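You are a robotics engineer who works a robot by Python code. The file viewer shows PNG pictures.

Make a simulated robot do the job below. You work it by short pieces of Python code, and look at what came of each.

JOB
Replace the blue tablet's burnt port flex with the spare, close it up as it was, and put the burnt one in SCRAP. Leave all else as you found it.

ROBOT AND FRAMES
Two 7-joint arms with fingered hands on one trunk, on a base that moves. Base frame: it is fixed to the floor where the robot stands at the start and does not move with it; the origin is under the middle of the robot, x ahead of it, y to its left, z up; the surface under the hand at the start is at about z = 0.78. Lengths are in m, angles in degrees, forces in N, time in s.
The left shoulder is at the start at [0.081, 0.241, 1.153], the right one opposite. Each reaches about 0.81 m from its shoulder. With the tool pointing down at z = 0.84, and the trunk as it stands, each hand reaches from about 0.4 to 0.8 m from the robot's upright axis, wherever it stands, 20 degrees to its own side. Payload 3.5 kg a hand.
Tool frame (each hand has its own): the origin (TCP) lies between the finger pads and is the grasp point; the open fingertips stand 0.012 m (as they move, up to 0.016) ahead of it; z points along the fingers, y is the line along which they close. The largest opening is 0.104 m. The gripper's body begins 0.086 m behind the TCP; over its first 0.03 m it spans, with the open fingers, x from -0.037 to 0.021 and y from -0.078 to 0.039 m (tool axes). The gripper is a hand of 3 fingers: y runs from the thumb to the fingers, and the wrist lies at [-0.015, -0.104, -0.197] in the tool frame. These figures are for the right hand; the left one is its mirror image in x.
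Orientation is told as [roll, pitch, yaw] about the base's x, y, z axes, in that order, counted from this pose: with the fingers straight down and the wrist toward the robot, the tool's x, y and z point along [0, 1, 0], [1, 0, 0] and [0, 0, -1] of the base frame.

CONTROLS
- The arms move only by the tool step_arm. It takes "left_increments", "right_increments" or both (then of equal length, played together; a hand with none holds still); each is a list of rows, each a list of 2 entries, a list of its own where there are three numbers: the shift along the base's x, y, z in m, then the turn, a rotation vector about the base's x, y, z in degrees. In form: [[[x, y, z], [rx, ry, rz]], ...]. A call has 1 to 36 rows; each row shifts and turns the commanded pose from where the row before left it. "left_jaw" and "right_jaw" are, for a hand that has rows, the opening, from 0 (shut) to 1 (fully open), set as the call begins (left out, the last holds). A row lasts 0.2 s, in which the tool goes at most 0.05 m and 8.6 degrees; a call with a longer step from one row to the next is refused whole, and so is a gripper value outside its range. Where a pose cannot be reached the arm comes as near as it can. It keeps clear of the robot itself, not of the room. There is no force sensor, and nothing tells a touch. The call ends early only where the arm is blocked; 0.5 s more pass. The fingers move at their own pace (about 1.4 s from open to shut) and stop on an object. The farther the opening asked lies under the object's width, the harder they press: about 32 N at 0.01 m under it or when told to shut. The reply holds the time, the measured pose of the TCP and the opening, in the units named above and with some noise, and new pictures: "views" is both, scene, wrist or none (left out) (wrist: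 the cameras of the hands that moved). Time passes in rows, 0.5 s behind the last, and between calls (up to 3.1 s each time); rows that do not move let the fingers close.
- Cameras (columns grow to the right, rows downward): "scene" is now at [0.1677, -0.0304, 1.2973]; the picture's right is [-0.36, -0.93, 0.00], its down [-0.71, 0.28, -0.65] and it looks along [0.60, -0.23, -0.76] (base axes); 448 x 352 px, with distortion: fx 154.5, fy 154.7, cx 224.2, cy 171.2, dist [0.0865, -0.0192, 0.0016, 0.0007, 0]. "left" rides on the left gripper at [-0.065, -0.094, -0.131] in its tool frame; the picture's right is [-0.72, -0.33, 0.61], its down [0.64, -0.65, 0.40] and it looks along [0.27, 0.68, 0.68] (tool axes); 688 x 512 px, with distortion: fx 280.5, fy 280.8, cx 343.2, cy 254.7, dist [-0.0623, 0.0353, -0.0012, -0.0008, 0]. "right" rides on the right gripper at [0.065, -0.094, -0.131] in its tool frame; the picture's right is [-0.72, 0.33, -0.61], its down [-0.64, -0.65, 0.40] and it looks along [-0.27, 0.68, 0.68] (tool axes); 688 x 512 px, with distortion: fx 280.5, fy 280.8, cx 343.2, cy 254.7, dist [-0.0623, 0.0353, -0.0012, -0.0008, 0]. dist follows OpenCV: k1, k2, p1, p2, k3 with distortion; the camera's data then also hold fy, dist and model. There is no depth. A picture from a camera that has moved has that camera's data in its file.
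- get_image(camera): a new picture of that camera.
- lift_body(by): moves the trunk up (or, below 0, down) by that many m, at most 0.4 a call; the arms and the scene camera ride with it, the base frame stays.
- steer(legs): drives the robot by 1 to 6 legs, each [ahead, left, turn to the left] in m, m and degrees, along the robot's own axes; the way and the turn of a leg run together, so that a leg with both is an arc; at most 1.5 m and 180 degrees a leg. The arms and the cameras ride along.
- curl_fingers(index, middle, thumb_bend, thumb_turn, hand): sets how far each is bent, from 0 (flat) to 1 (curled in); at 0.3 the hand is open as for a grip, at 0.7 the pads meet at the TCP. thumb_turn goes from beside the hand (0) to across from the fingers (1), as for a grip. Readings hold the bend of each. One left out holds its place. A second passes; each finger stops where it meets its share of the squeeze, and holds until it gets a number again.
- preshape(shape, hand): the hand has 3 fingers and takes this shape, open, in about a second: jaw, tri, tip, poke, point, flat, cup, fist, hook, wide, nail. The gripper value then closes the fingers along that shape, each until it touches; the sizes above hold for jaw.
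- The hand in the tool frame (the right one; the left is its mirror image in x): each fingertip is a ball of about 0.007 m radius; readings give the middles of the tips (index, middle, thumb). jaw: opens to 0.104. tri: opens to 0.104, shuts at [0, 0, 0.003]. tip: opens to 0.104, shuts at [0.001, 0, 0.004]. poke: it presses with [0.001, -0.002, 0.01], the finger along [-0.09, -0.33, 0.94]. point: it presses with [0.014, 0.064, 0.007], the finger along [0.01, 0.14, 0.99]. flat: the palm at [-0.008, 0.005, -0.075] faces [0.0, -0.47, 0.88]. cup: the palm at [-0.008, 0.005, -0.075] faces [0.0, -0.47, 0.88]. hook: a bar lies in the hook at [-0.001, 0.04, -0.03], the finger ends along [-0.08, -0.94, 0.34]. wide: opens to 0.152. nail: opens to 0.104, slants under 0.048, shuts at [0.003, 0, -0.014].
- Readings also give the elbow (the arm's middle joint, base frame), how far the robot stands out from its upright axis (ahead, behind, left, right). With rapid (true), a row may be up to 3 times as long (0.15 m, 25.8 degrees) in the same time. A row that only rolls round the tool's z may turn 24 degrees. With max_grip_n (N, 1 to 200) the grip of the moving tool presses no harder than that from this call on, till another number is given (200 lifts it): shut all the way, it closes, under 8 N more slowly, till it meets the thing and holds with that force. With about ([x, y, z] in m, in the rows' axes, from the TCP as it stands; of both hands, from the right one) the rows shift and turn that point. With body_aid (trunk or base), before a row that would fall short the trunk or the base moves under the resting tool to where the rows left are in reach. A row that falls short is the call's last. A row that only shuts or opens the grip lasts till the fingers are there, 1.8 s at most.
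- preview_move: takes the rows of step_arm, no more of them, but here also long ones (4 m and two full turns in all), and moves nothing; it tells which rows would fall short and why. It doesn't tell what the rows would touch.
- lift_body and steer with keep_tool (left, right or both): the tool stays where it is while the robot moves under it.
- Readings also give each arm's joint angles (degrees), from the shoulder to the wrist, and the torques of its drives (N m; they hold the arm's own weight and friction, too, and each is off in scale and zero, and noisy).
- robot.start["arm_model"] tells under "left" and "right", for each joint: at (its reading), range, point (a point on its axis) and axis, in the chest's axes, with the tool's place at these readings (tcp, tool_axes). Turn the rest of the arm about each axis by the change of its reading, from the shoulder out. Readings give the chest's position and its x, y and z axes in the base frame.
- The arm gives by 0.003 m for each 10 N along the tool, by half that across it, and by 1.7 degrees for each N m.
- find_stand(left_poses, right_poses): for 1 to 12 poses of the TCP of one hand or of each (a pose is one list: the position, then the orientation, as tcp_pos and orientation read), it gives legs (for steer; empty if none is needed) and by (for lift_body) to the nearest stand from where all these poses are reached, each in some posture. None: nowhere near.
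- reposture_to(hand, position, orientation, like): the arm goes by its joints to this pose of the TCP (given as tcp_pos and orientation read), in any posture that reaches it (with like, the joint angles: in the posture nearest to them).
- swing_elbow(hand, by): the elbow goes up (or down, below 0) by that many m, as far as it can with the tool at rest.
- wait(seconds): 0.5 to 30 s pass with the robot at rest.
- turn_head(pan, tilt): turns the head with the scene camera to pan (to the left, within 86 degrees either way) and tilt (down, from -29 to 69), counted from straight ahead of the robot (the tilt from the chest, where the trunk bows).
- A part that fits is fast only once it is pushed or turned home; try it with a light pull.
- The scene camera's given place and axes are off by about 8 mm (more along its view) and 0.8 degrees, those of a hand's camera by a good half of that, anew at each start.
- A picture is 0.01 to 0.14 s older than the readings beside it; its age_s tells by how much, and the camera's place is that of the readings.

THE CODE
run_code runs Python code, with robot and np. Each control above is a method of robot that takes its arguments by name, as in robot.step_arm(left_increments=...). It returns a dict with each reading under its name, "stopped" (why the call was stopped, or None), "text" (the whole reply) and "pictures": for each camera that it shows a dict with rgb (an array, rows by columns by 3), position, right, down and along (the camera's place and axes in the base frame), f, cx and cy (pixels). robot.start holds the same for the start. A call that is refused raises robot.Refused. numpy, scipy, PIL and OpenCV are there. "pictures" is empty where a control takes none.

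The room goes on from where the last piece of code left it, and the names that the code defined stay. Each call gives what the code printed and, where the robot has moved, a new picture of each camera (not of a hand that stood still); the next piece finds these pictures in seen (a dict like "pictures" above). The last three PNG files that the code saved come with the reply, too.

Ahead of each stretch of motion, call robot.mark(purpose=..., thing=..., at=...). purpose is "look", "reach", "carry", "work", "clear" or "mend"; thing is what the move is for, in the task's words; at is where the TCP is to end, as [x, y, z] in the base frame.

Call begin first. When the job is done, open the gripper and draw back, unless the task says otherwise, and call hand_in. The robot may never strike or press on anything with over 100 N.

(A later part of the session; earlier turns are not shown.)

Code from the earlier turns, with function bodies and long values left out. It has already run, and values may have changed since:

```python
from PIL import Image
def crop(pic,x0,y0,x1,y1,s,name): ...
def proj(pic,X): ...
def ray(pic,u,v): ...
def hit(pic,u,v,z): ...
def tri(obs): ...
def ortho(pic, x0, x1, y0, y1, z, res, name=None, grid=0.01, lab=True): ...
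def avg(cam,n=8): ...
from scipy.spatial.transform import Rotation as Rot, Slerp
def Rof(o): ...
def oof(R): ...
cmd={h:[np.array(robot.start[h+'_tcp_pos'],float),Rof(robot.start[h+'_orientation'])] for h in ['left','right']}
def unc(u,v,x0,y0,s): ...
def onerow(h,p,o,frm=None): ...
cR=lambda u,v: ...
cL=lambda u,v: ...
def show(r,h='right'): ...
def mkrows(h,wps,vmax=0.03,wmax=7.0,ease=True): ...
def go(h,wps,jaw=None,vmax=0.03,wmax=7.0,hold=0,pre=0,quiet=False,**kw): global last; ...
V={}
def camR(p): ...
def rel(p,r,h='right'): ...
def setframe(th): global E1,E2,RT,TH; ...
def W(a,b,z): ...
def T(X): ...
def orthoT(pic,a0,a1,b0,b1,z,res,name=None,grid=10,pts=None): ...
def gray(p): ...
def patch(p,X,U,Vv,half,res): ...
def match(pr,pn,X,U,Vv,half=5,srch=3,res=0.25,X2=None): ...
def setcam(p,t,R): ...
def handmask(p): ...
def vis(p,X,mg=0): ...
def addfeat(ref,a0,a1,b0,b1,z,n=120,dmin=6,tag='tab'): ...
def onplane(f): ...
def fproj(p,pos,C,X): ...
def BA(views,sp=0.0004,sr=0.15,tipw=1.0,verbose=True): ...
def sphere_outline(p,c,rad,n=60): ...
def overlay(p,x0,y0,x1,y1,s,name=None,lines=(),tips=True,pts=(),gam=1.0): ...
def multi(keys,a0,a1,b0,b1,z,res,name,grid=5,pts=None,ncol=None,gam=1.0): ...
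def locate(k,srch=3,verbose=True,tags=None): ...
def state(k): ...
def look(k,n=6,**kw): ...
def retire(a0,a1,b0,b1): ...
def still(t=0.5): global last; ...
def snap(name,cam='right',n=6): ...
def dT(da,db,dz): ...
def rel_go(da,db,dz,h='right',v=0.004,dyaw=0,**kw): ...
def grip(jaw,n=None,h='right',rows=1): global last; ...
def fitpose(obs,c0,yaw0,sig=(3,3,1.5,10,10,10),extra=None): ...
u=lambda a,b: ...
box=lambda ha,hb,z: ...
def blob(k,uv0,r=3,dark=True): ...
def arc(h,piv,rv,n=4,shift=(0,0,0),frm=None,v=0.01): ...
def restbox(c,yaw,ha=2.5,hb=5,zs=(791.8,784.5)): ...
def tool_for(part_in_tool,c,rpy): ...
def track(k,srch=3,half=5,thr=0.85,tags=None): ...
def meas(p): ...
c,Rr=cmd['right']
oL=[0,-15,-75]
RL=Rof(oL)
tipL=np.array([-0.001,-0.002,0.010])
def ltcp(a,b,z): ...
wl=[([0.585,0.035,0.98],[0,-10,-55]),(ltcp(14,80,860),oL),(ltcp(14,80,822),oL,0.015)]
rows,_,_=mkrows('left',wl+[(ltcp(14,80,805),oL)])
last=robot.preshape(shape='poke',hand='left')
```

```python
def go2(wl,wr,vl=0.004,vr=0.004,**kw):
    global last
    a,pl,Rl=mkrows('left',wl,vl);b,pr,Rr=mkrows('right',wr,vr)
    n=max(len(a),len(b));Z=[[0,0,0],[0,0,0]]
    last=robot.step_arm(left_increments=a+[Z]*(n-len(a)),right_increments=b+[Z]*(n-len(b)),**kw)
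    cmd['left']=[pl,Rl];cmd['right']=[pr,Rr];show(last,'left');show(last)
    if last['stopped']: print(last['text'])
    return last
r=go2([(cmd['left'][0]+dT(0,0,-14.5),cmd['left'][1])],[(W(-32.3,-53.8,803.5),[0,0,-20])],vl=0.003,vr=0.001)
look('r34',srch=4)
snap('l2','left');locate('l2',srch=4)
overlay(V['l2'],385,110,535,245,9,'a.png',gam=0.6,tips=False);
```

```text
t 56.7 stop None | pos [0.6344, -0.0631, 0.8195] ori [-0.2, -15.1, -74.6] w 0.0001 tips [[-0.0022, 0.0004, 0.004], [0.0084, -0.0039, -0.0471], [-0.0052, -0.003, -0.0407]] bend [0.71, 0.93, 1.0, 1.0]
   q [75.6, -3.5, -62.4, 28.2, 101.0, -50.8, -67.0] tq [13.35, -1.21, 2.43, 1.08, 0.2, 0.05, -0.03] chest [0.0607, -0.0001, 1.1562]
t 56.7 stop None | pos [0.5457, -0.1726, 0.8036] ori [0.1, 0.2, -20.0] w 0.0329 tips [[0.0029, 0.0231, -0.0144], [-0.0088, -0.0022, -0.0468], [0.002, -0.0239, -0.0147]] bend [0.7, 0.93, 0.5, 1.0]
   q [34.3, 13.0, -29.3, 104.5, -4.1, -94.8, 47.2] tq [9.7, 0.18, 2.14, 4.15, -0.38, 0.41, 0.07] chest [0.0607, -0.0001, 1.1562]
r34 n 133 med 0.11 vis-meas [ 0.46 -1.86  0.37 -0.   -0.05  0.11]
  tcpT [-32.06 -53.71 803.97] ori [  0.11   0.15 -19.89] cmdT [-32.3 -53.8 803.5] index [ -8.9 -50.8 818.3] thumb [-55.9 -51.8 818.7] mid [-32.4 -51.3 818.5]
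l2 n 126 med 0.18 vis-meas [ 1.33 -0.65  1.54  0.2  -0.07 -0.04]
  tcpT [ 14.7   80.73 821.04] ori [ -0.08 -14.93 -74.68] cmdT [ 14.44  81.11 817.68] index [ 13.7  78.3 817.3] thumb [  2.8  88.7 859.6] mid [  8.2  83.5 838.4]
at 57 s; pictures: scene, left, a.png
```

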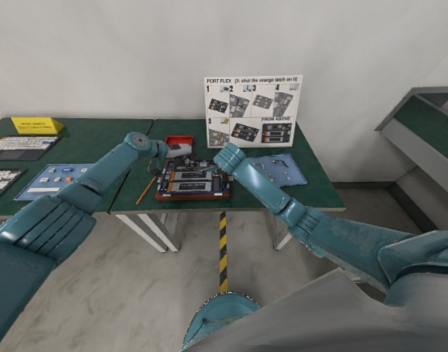

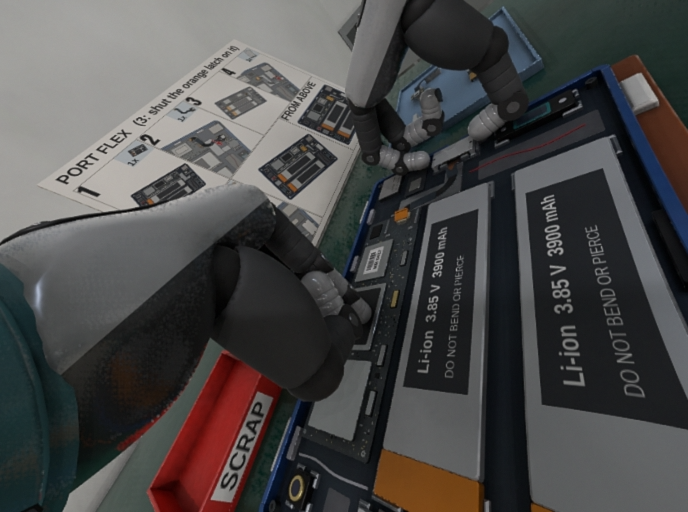

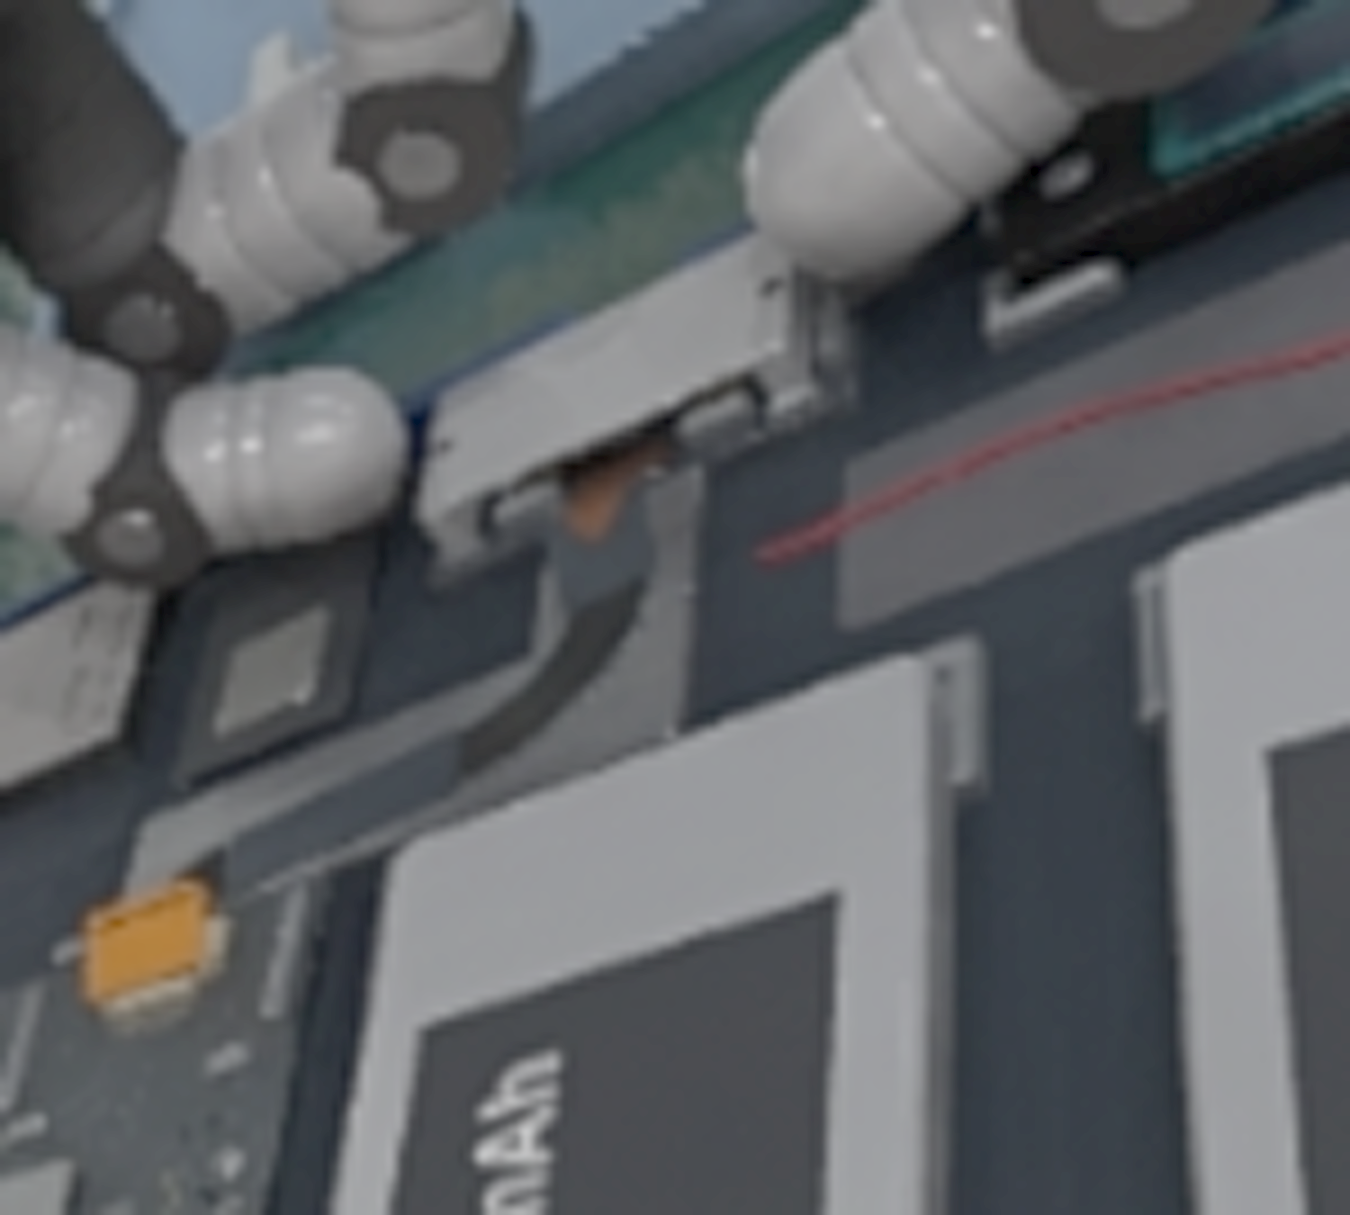

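```python
def lview(k,name='a.png',box_=(385,110,535,245),s=9,**kw):
    snap(k,'left');locate(k,srch=4,verbose=False);return overlay(V[k],*box_,s,name,gam=0.6,tips=False,**kw)
grip(0,8)
look('r35',srch=4)
a=lview('l3',None,(400,110,500,190),7)
robot.mark(purpose='work',thing='silver port bracket (pull it off)',at=list(map(float,cmd['right'][0]+[0,0,0.005])))
if last['right_gripper_width']>0.0235:
    r=rel_go(0,0,5,v=0.0015)
    look('r36',srch=4)
    b=lview('l4',None,(400,110,500,190),7)
    Image.fromarray(np.hstack([a,b])).save('a.png')
    overlay(V['r36'],280,255,390,385,8,'b.png',gam=0.7);
else: Image.fromarray(a).save('a.png')
```

```text
t 58.0 stop None | pos [0.5457, -0.1726, 0.8039] ori [0.1, 0.2, -20.0] w 0.0255 tips [[0.0017, 0.0201, -0.0126], [-0.0097, -0.0031, -0.0529], [0.0022, -0.0215, -0.0137]] bend [0.71, 0.97, 0.5, 1.0]
   q [34.3, 13.0, -29.3, 104.5, -4.1, -94.8, 47.2] tq [9.64, 0.71, 1.97, 4.04, -0.2, 0.29, 0.03] chest [0.0607, -0.0001, 1.1562]
r35 n 133 med 0.11 vis-meas [ 0.43 -1.89  0.39 -0.01 -0.08  0.1 ]
  tcpT [-32.1  -53.74 804.29] ori [  0.12   0.12 -19.9 ] cmdT [-32.3 -53.8 803.5] index [-12.  -52.  816.8] thumb [-53.6 -51.6 818. ] mid [-32.8 -51.8 817.4]
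t 59.1 stop None | pos [0.544, -0.1748, 0.8087] ori [0.1, 0.2, -20.0] w 0.0254 tips [[0.0017, 0.0201, -0.0126], [-0.0083, -0.0033, -0.0584], [0.0024, -0.0225, -0.0136]] bend [0.71, 1.0, 0.5, 1.0]
   q [34.6, 13.0, -29.1, 105.0, -4.0, -95.5, 47.0] tq [10.25, 0.23, 2.3, 4.31, -0.31, 0.31, 0.02] chest [0.0607, 0.0, 1.1562]
   cmd [ 0.5452 -0.1745  0.8085] [  0.   0. -20.] rows 4
r36 n 136 med 0.11 vis-meas [ 1.1   0.33 -0.38 -0.02 -0.03  0.11]
  tcpT [-32.27 -54.17 808.32] ori [  0.09   0.16 -19.89] cmdT [-32.3 -53.8 808.5] index [-12.1 -52.5 820.9] thumb [-54.7 -51.8 822. ] mid [-33.4 -52.1 821.4]
at 59 s; pictures: scene, right, a.png, b.png
```

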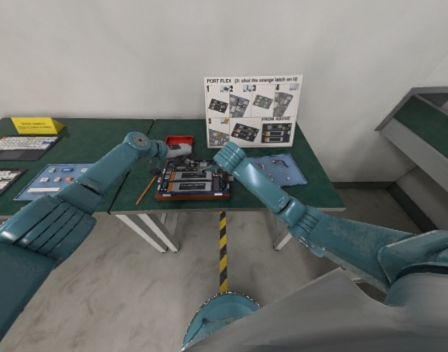

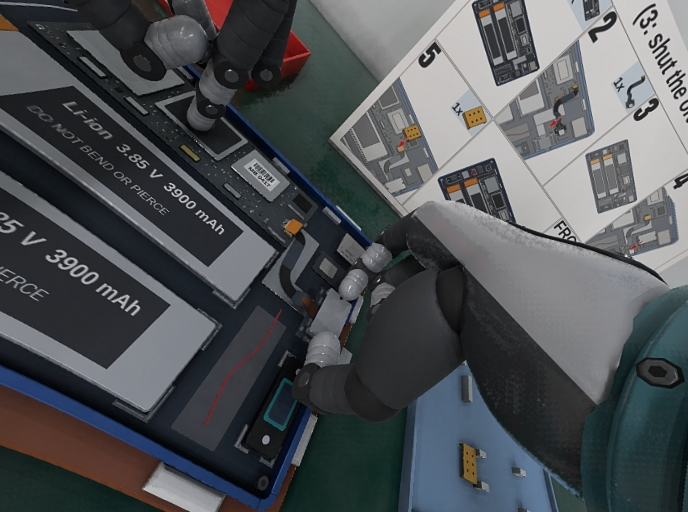

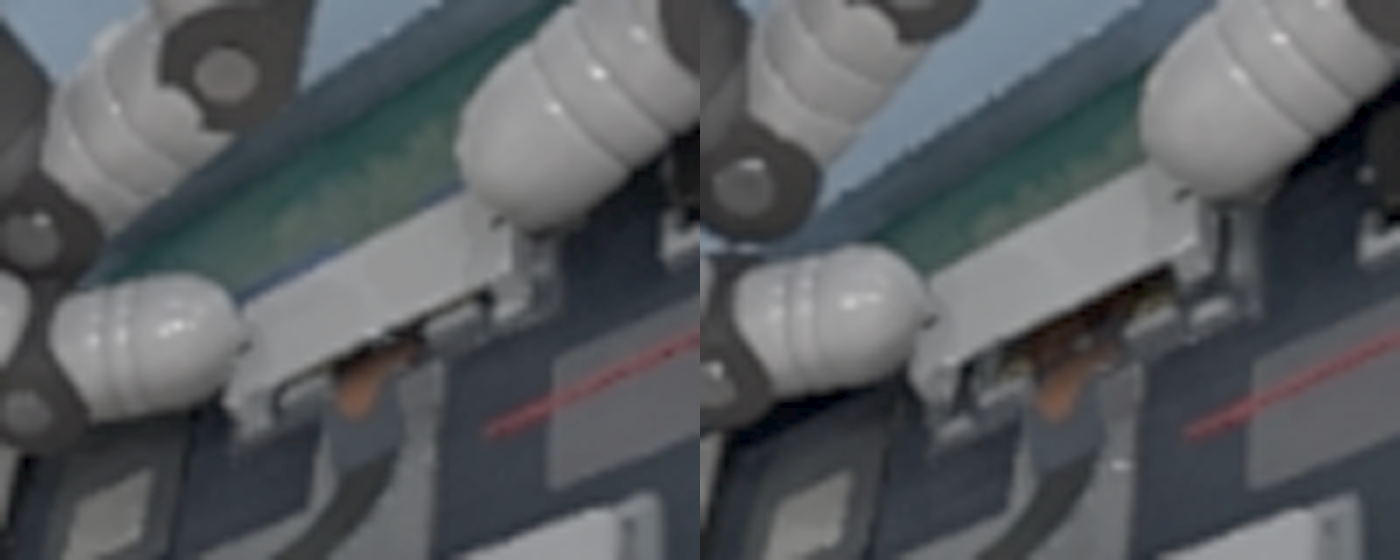

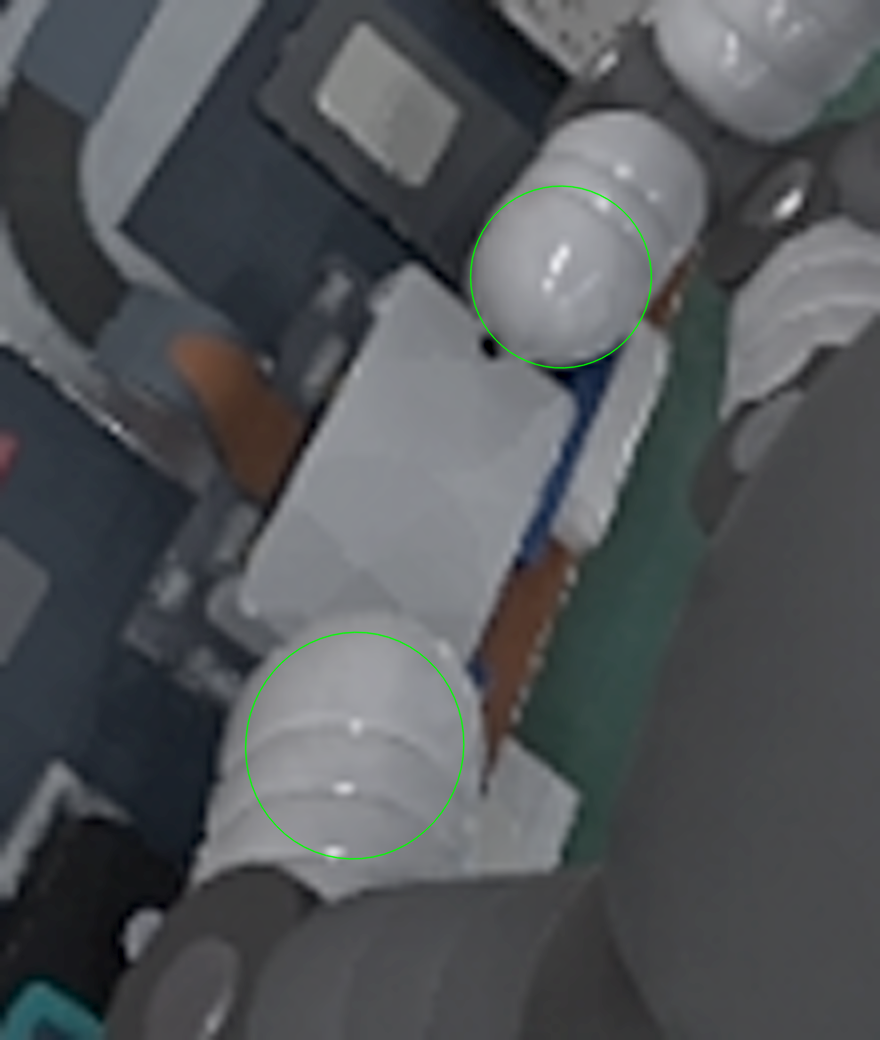

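```python
multi(['r23','r24','r36'],-75,60,-340,-200,791.5,0.25,'a.png',grid=10)
overlay(V['r36'],440,365,560,512,8,'b.png',gam=0.7,tips=False);
```

```text
at 59 s; pictures: a.png, b.png
```

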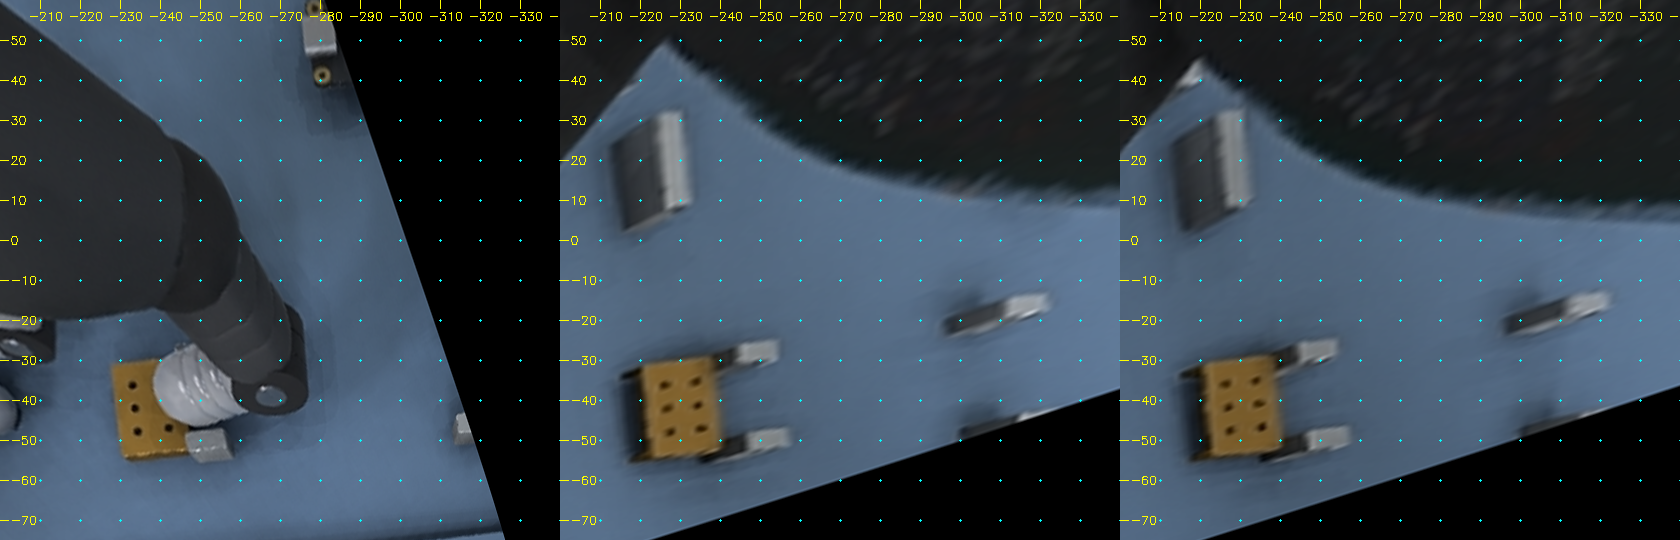

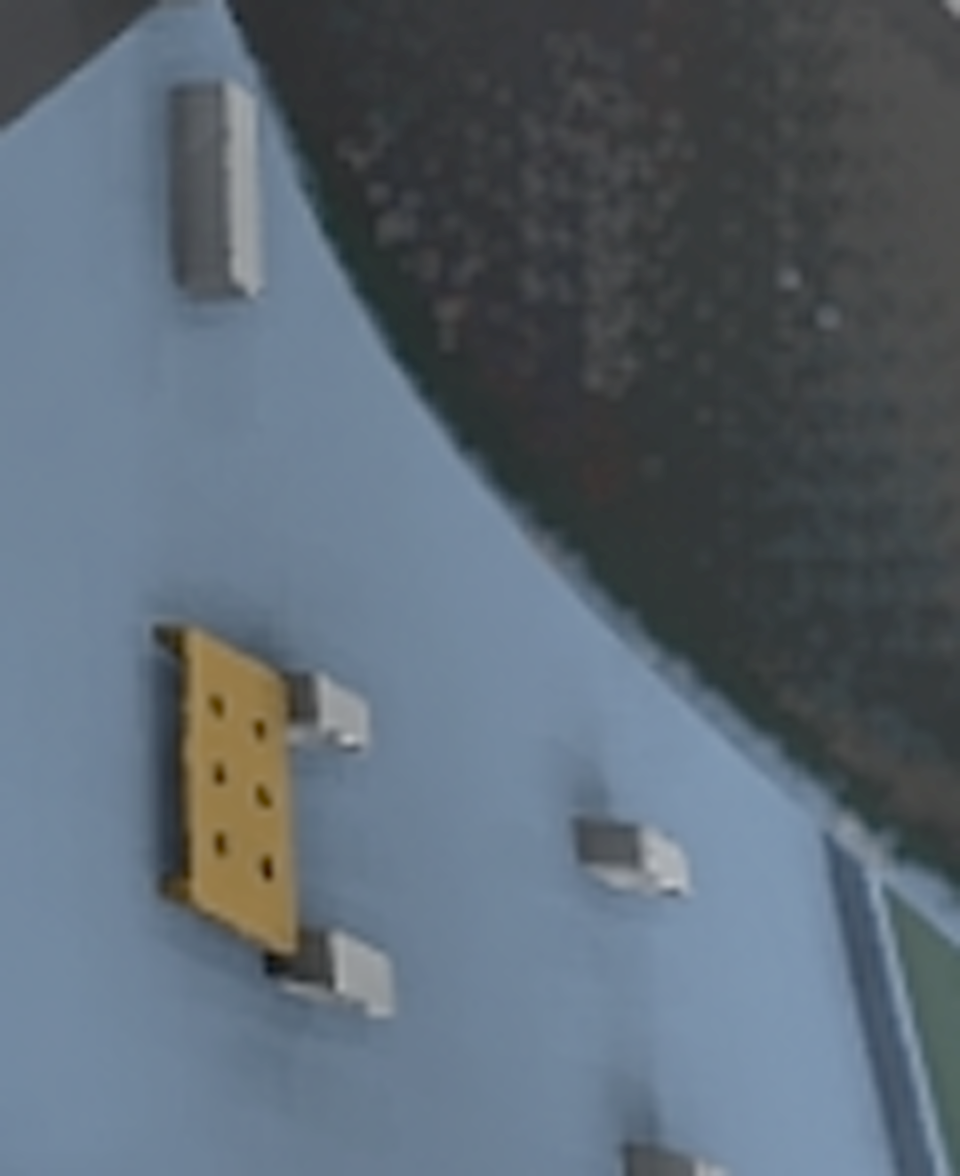

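```python
robot.mark(purpose='carry',thing='silver port bracket to its rests in the tray',at=list(map(float,W(-29,-320.3,788))))
r=go('right',[(W(-32.3,-54,818),[0,0,-20],0.008),(W(-32,-85,838),[0,0,-19]),(W(-29,-295,830),[0,0,-13.5]),(W(-29,-320.3,805),[0,0,-13],0.02),(W(-29,-320.3,796),[0,0,-13],0.008)])
look('r37',srch=6)
L=restbox((-15.7,-316.3),7,zs=(791.4,784.3))+restbox((-44.5,-319.8),7,zs=(791.4,784.3))+restbox((-49.7,-252),7,zs=(791.4,784.3))+restbox((-27.7,-249.3),7,zs=(791.4,784.3))
overlay(V['r37'],200,180,420,400,6,'a.png',gam=0.7,lines=L,tips=False)
lview('l5','b.png',(385,120,505,235),11);
```

```text
t 62.1 stop None | pos [0.4571, -0.4269, 0.7971] ori [-0.4, 0.2, -13.0] w 0.0247 tips [[0.0017, 0.0201, -0.0126], [-0.0088, -0.0018, -0.0584], [0.0018, -0.0224, -0.0136]] bend [0.71, 1.0, 0.5, 1.0]
   q [3.2, 40.0, 10.6, 115.0, 29.9, -74.6, 21.2] tq [4.8, 8.52, 3.65, 3.75, -0.23, 0.53, 0.1] chest [0.0607, 0.0, 1.1562]
   cmd [ 0.4572 -0.4261  0.796 ] [  0.   0. -13.] rows 13
few features 0
at 62 s; pictures: scene, right, a.png, b.png
```

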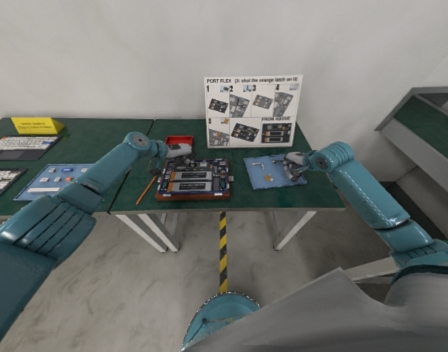

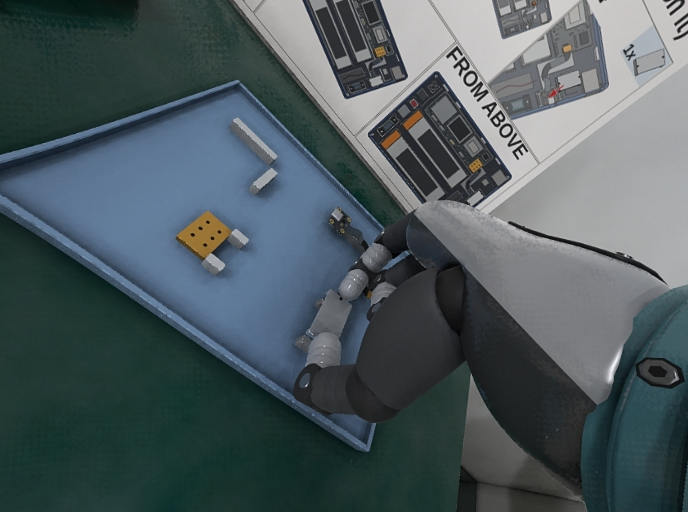

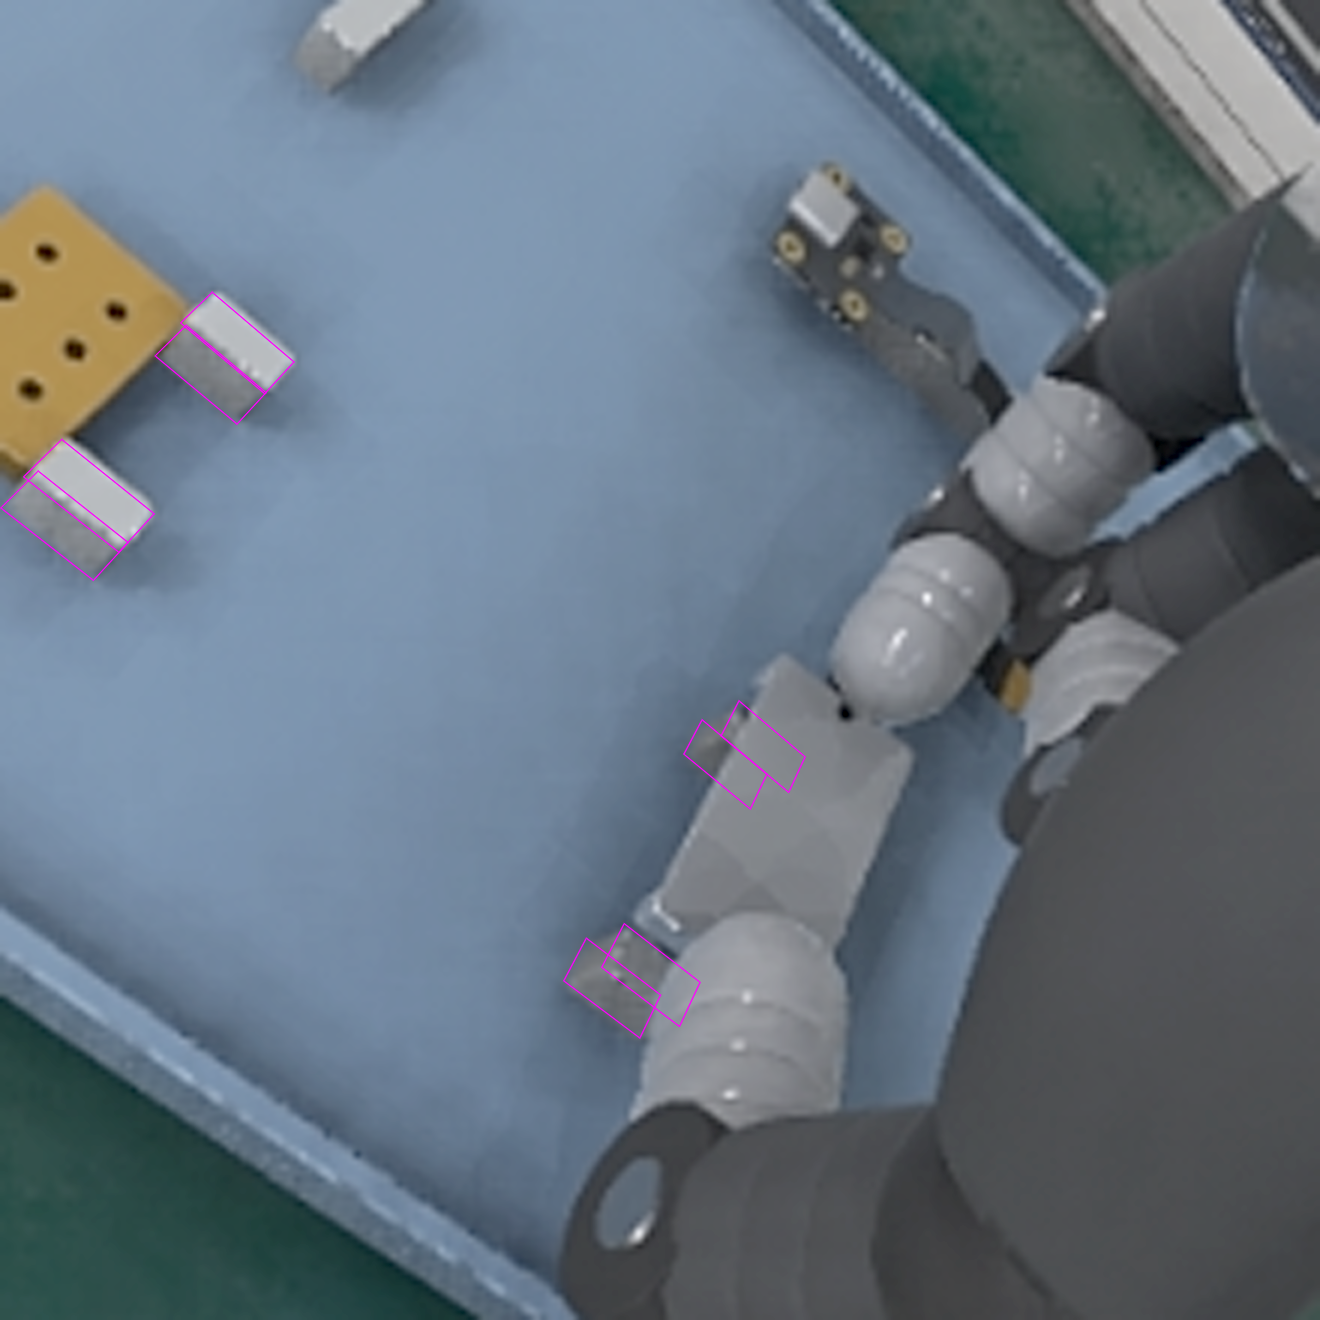

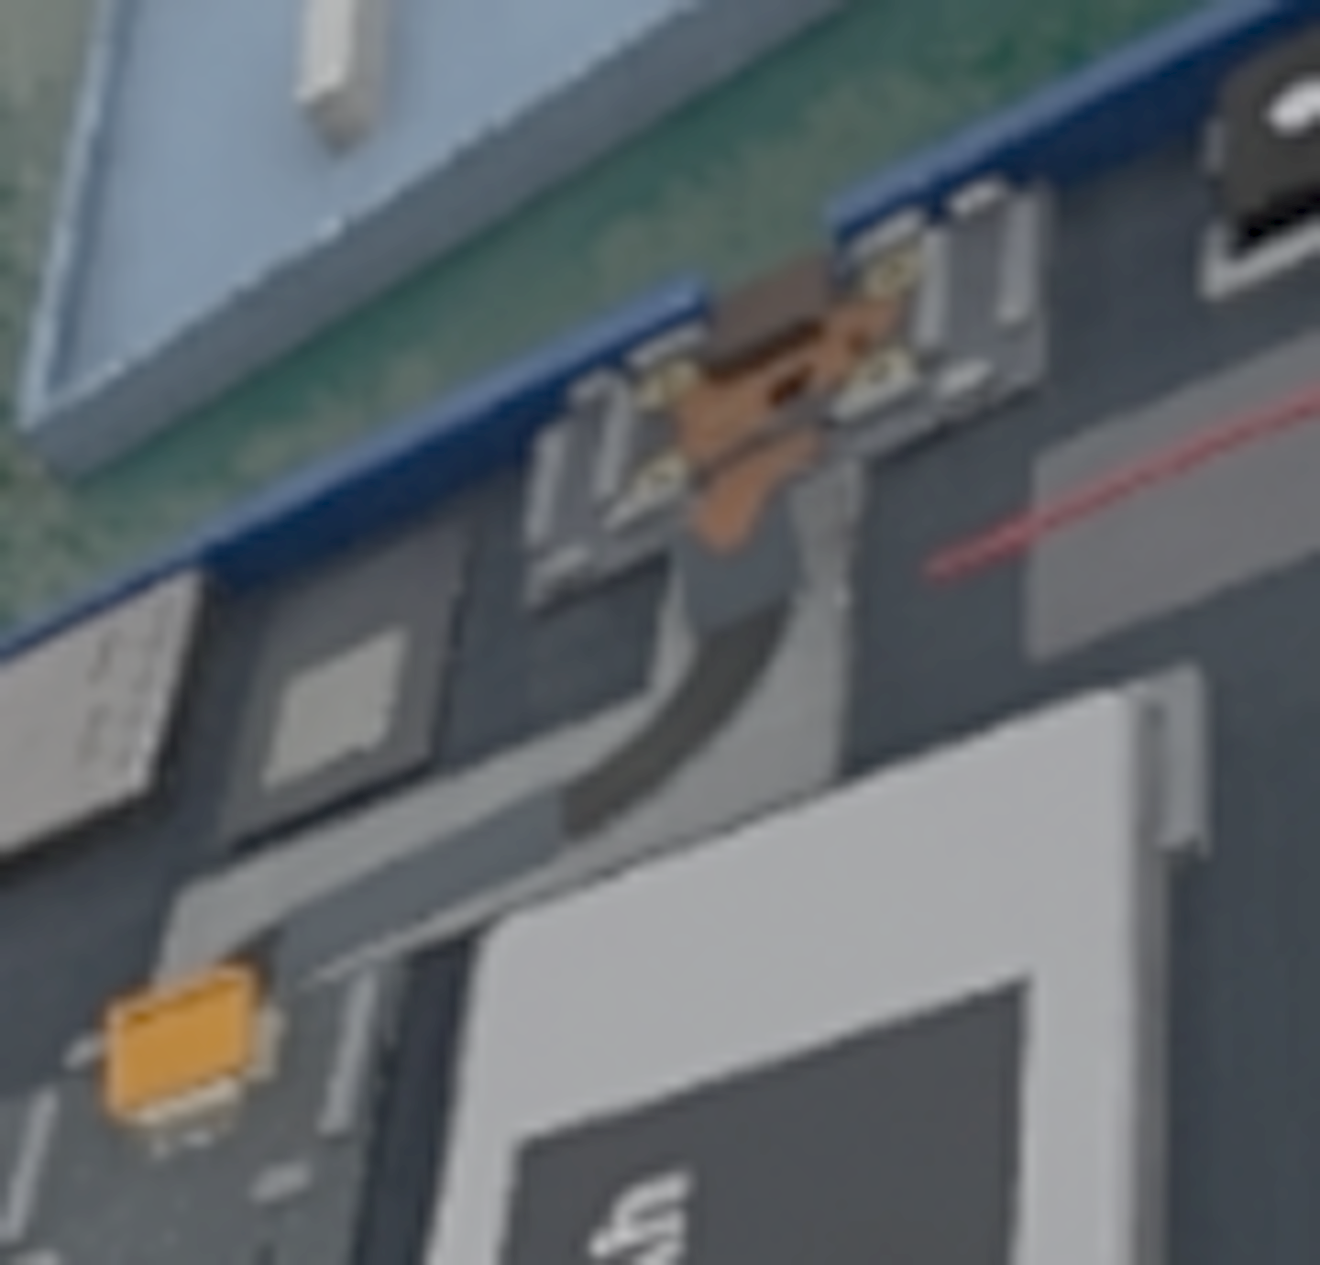

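```python
uu=lambda a,b:np.array(unc(a,b,200,180,6))
state('r37')
x,pts=fitpose([('r37',(16,9,0),uu(784,650)),('r37',(16,-9,0),uu(916,757)),('r37',(-16,9,0),uu(650,910)),('r37',(14.5,0,0),blob('r37',uu(846,712),2))],[-30,-318,804.5],7,sig=(2,2,0.7,10,3,5))
print([T(q).round(1) for q in pts(x,box(16,9,-4.4))])
print(blob('r37',uu(846,712),2),blob('r36',uu(846,712),2),blob('r35',uu(846,712),2))
```

```text
tcpT [ -28.81 -321.12  797.1 ] ori [ -0.4   0.2 -13. ] cmdT [ -29.  -320.3  796. ] index [  -9.  -316.9  809.6] thumb [ -51.2 -322.   810.8] mid [ -30.1 -319.4  810.2]
pose [ -30.09 -318.67  804.71   -4.02   -0.88    6.63] +- [0.5 0.3 0.7 1.7 0.9 0.5] res px [ 0.1  0.1 -0.2 -0.4 -0.  -0.1  0.   0.4]
[array([ -44.9, -329.7,  800.7]), array([ -46.9, -311.9,  799.4]), array([ -15.1, -308.2,  799.9]), array([ -13.1, -326. ,  801.2]), array([ -44.9, -329.7,  800.7])]
[340.50819672 298.16721311] [340.82228916 297.84337349] [341.03342884 297.79274117]
at 62 s; pictures: none, as the robot has not moved
```

```python
r=rel_go(0,0.6,-9.3,v=0.003)
snap('r38');setcam(V['r38'],*meas(V['r38']))
print(blob('r38',uu(846,712),2))
overlay(V['r38'],280,265,380,375,10,'a.png',gam=0.7,lines=L,tips=False);
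```

```text
t 63.4 stop None | pos [0.4578, -0.4255, 0.7884] ori [-0.4, 0.2, -13.0] w 0.0247 tips [[0.0017, 0.0201, -0.0126], [-0.0088, -0.0018, -0.0584], [0.0018, -0.0224, -0.0136]] bend [0.71, 1.0, 0.5, 1.0]
   q [3.0, 39.4, 10.0, 113.9, 29.1, -73.3, 21.0] tq [4.89, 8.57, 3.54, 3.54, -0.07, 0.47, 0.06] chest [0.0606, 0.0, 1.1562]
   cmd [ 0.4574 -0.4255  0.7867] [  0.   0. -13.] rows 4
[340.80209644 298.1475891 ]
at 63 s; pictures: scene, right, a.png
```

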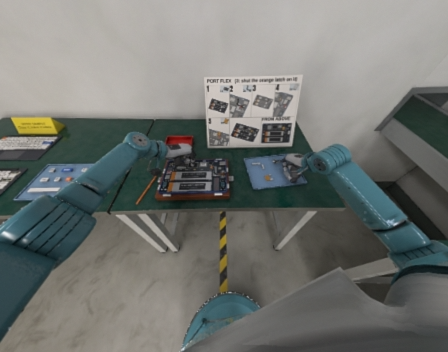

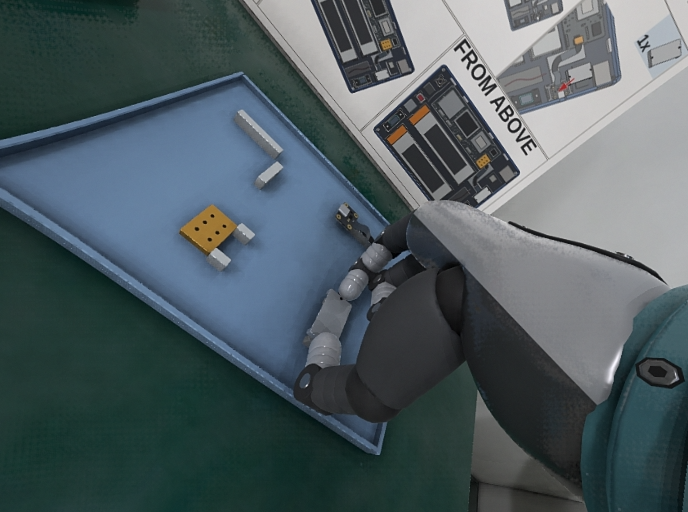

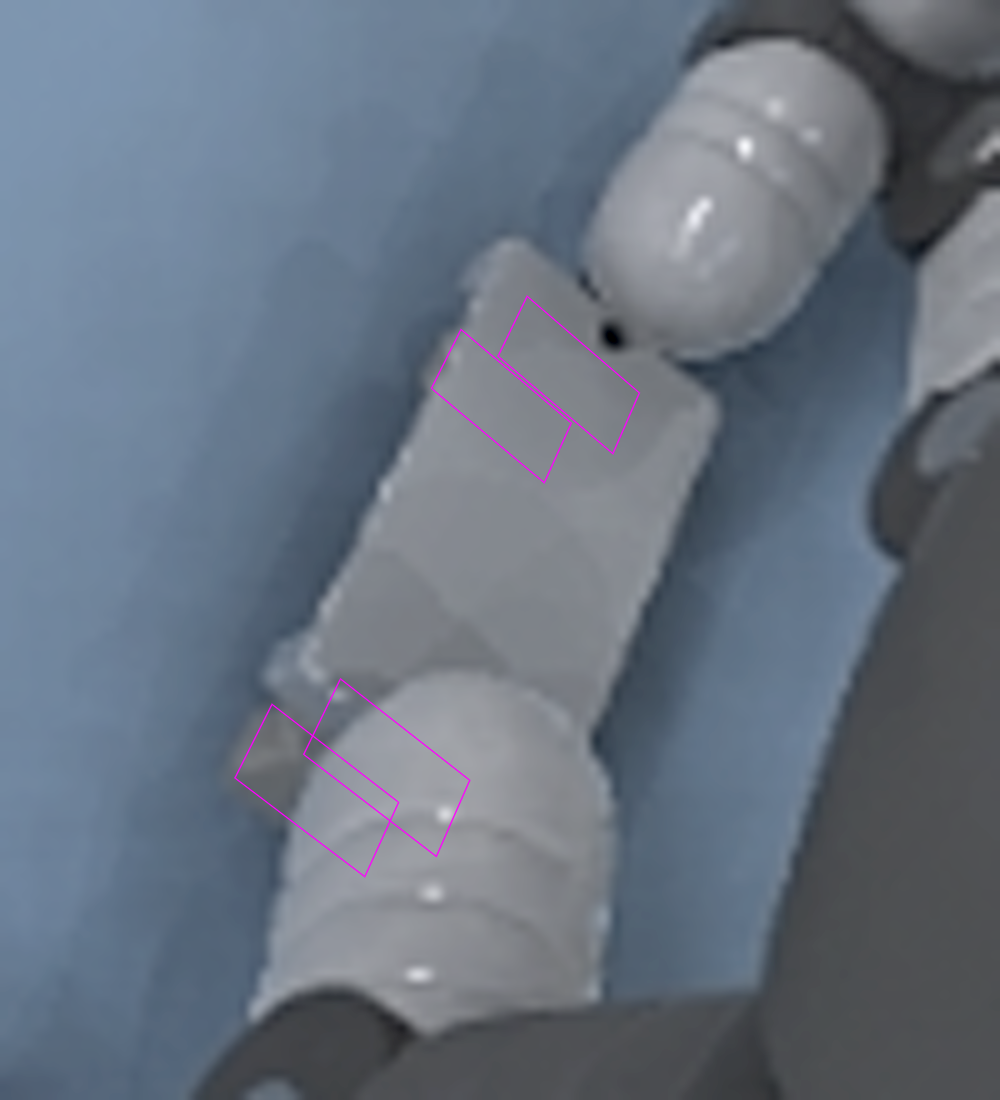

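```python
robot.mark(purpose='clear',thing='silver port bracket',at=list(map(float,cmd['right'][0]+[0,0,0.03])))
grip(0.33)
snap('r39');setcam(V['r39'],*meas(V['r39']))
print(blob('r39',uu(846,712),2))
overlay(V['r39'],280,265,380,375,10,'a.png',gam=0.7,lines=L,tips=False)
multi(['l5','l1'],-58,20,-72,15,809,0.1,'b.png',gam=0.7)
```

```text
t 64.7 stop None | pos [0.4583, -0.4257, 0.7876] ori [-0.4, 0.2, -13.0] w 0.0348 tips [[0.0025, 0.0239, -0.0129], [-0.009, -0.0042, -0.0483], [0.0023, -0.0262, -0.0143]] bend [0.68, 0.94, 0.47, 1.0]
   q [3.0, 39.4, 10.0, 113.9, 29.0, -73.2, 21.0] tq [5.09, 8.67, 3.82, 3.75, -0.15, 0.49, 0.06] chest [0.0609, -0.0002, 1.1562]
[341.99067909 297.58721704]
at 65 s; pictures: scene, right, a.png, b.png
```

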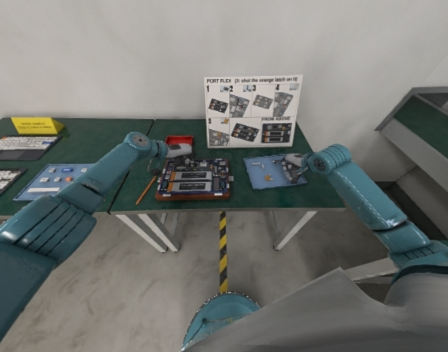

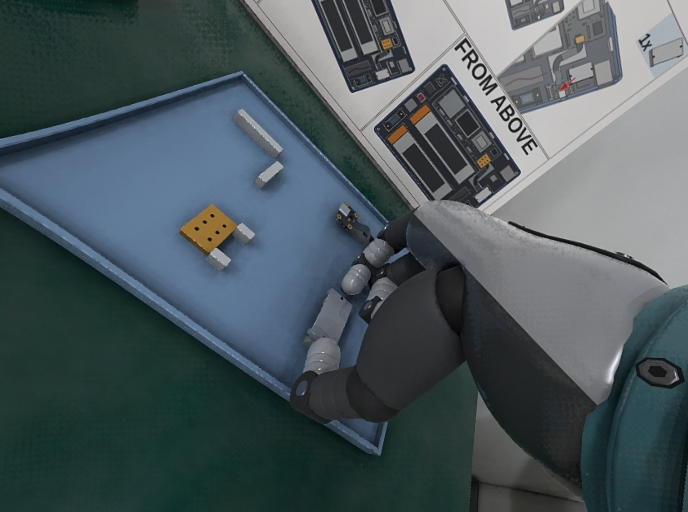

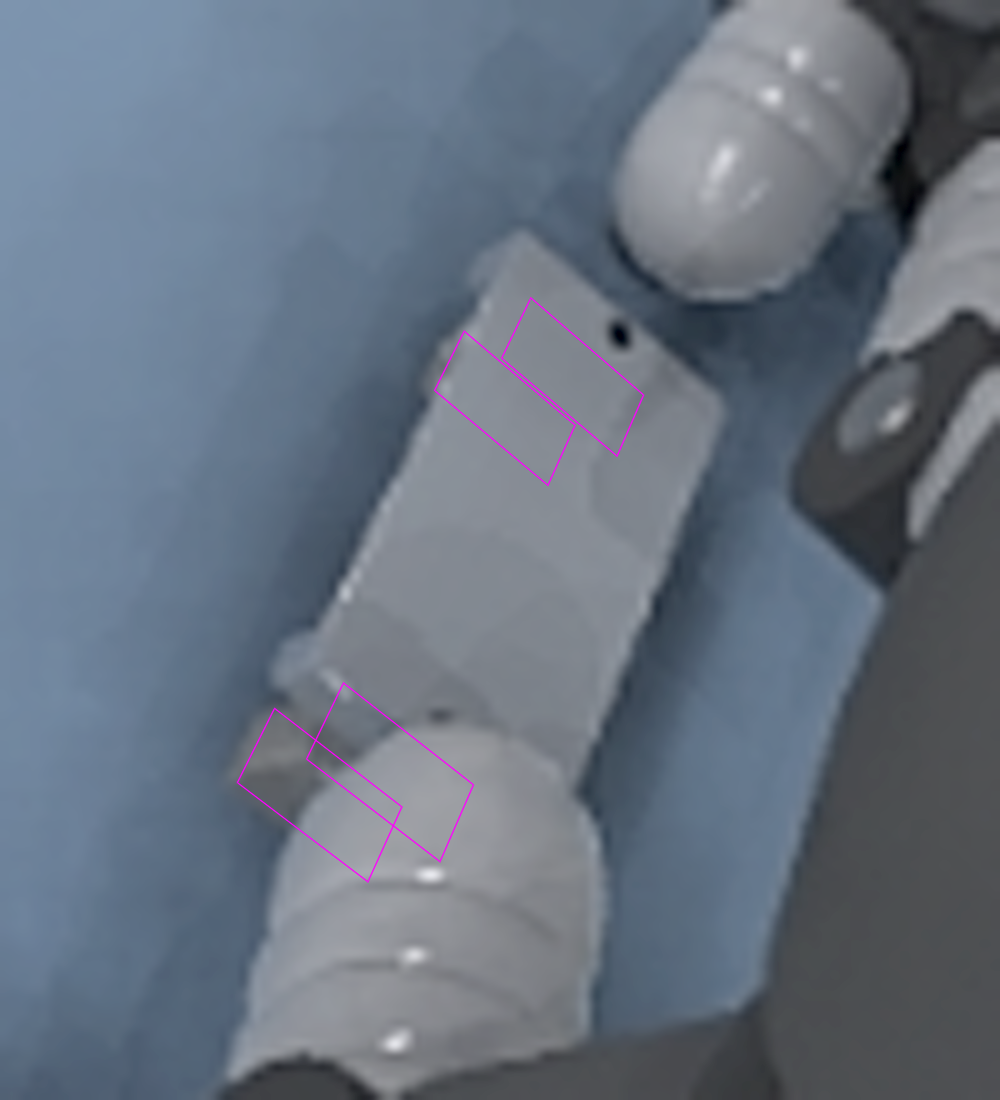

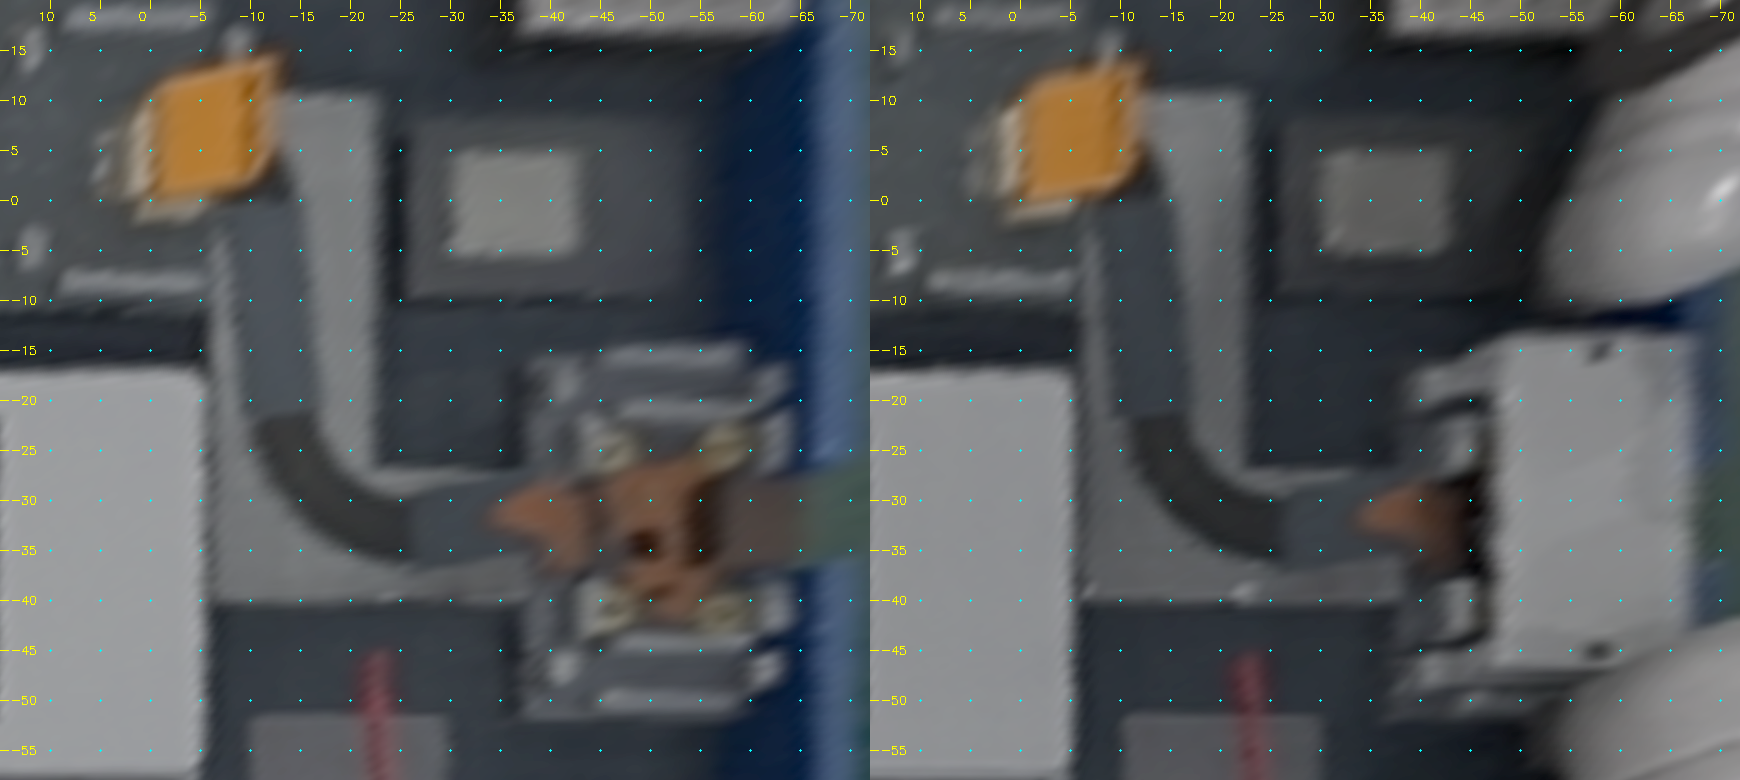

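```python
A=lambda a,b:unc(a,b,260,205,20);B=lambda a,b:unc(a,b,385,120,11)
for n,p,q in [('hinge near',(440,550),(256,1078)),('hinge far',(615,350),(118,1118)),('free far',(808,465),(104,1000)),('free near',(652,680),(250,962))]:
    X,e=tri([(V['r24'],*A(*p)),(V['l5'],*B(*q))]);print(n,T(X).round(1),e)
a=overlay(V['r23'],445,150,490,195,16,gam=0.6,tips=False);b=overlay(V['r18'],395,120,440,165,16,gam=0.6,tips=False)
Image.fromarray(np.hstack([a,b])).save('a.png')
overlay(V['r37'],318,195,388,265,16,'b.png',gam=0.55,tips=False)
overlay(V['r24'],535,85,600,150,18,'c.png',gam=0.8,tips=False);
```

```text
hinge near [ -0.6   1.1 809.3] [array([-0.3,  0.4]), array([-0.4, -0.1])]
hinge far [ 10.2   0.9 810. ] [array([-0.4,  0.4]), array([-0.5, -0.1])]
free far [  9.1  -5.9 814.3] [array([ 0.3, -0.4]), array([0.4, 0.1])]
free near [ -1.3  -6.3 812.6] [array([ 0., -0.]), array([0., 0.])]
at 65 s; pictures: a.png, b.png, c.png
```

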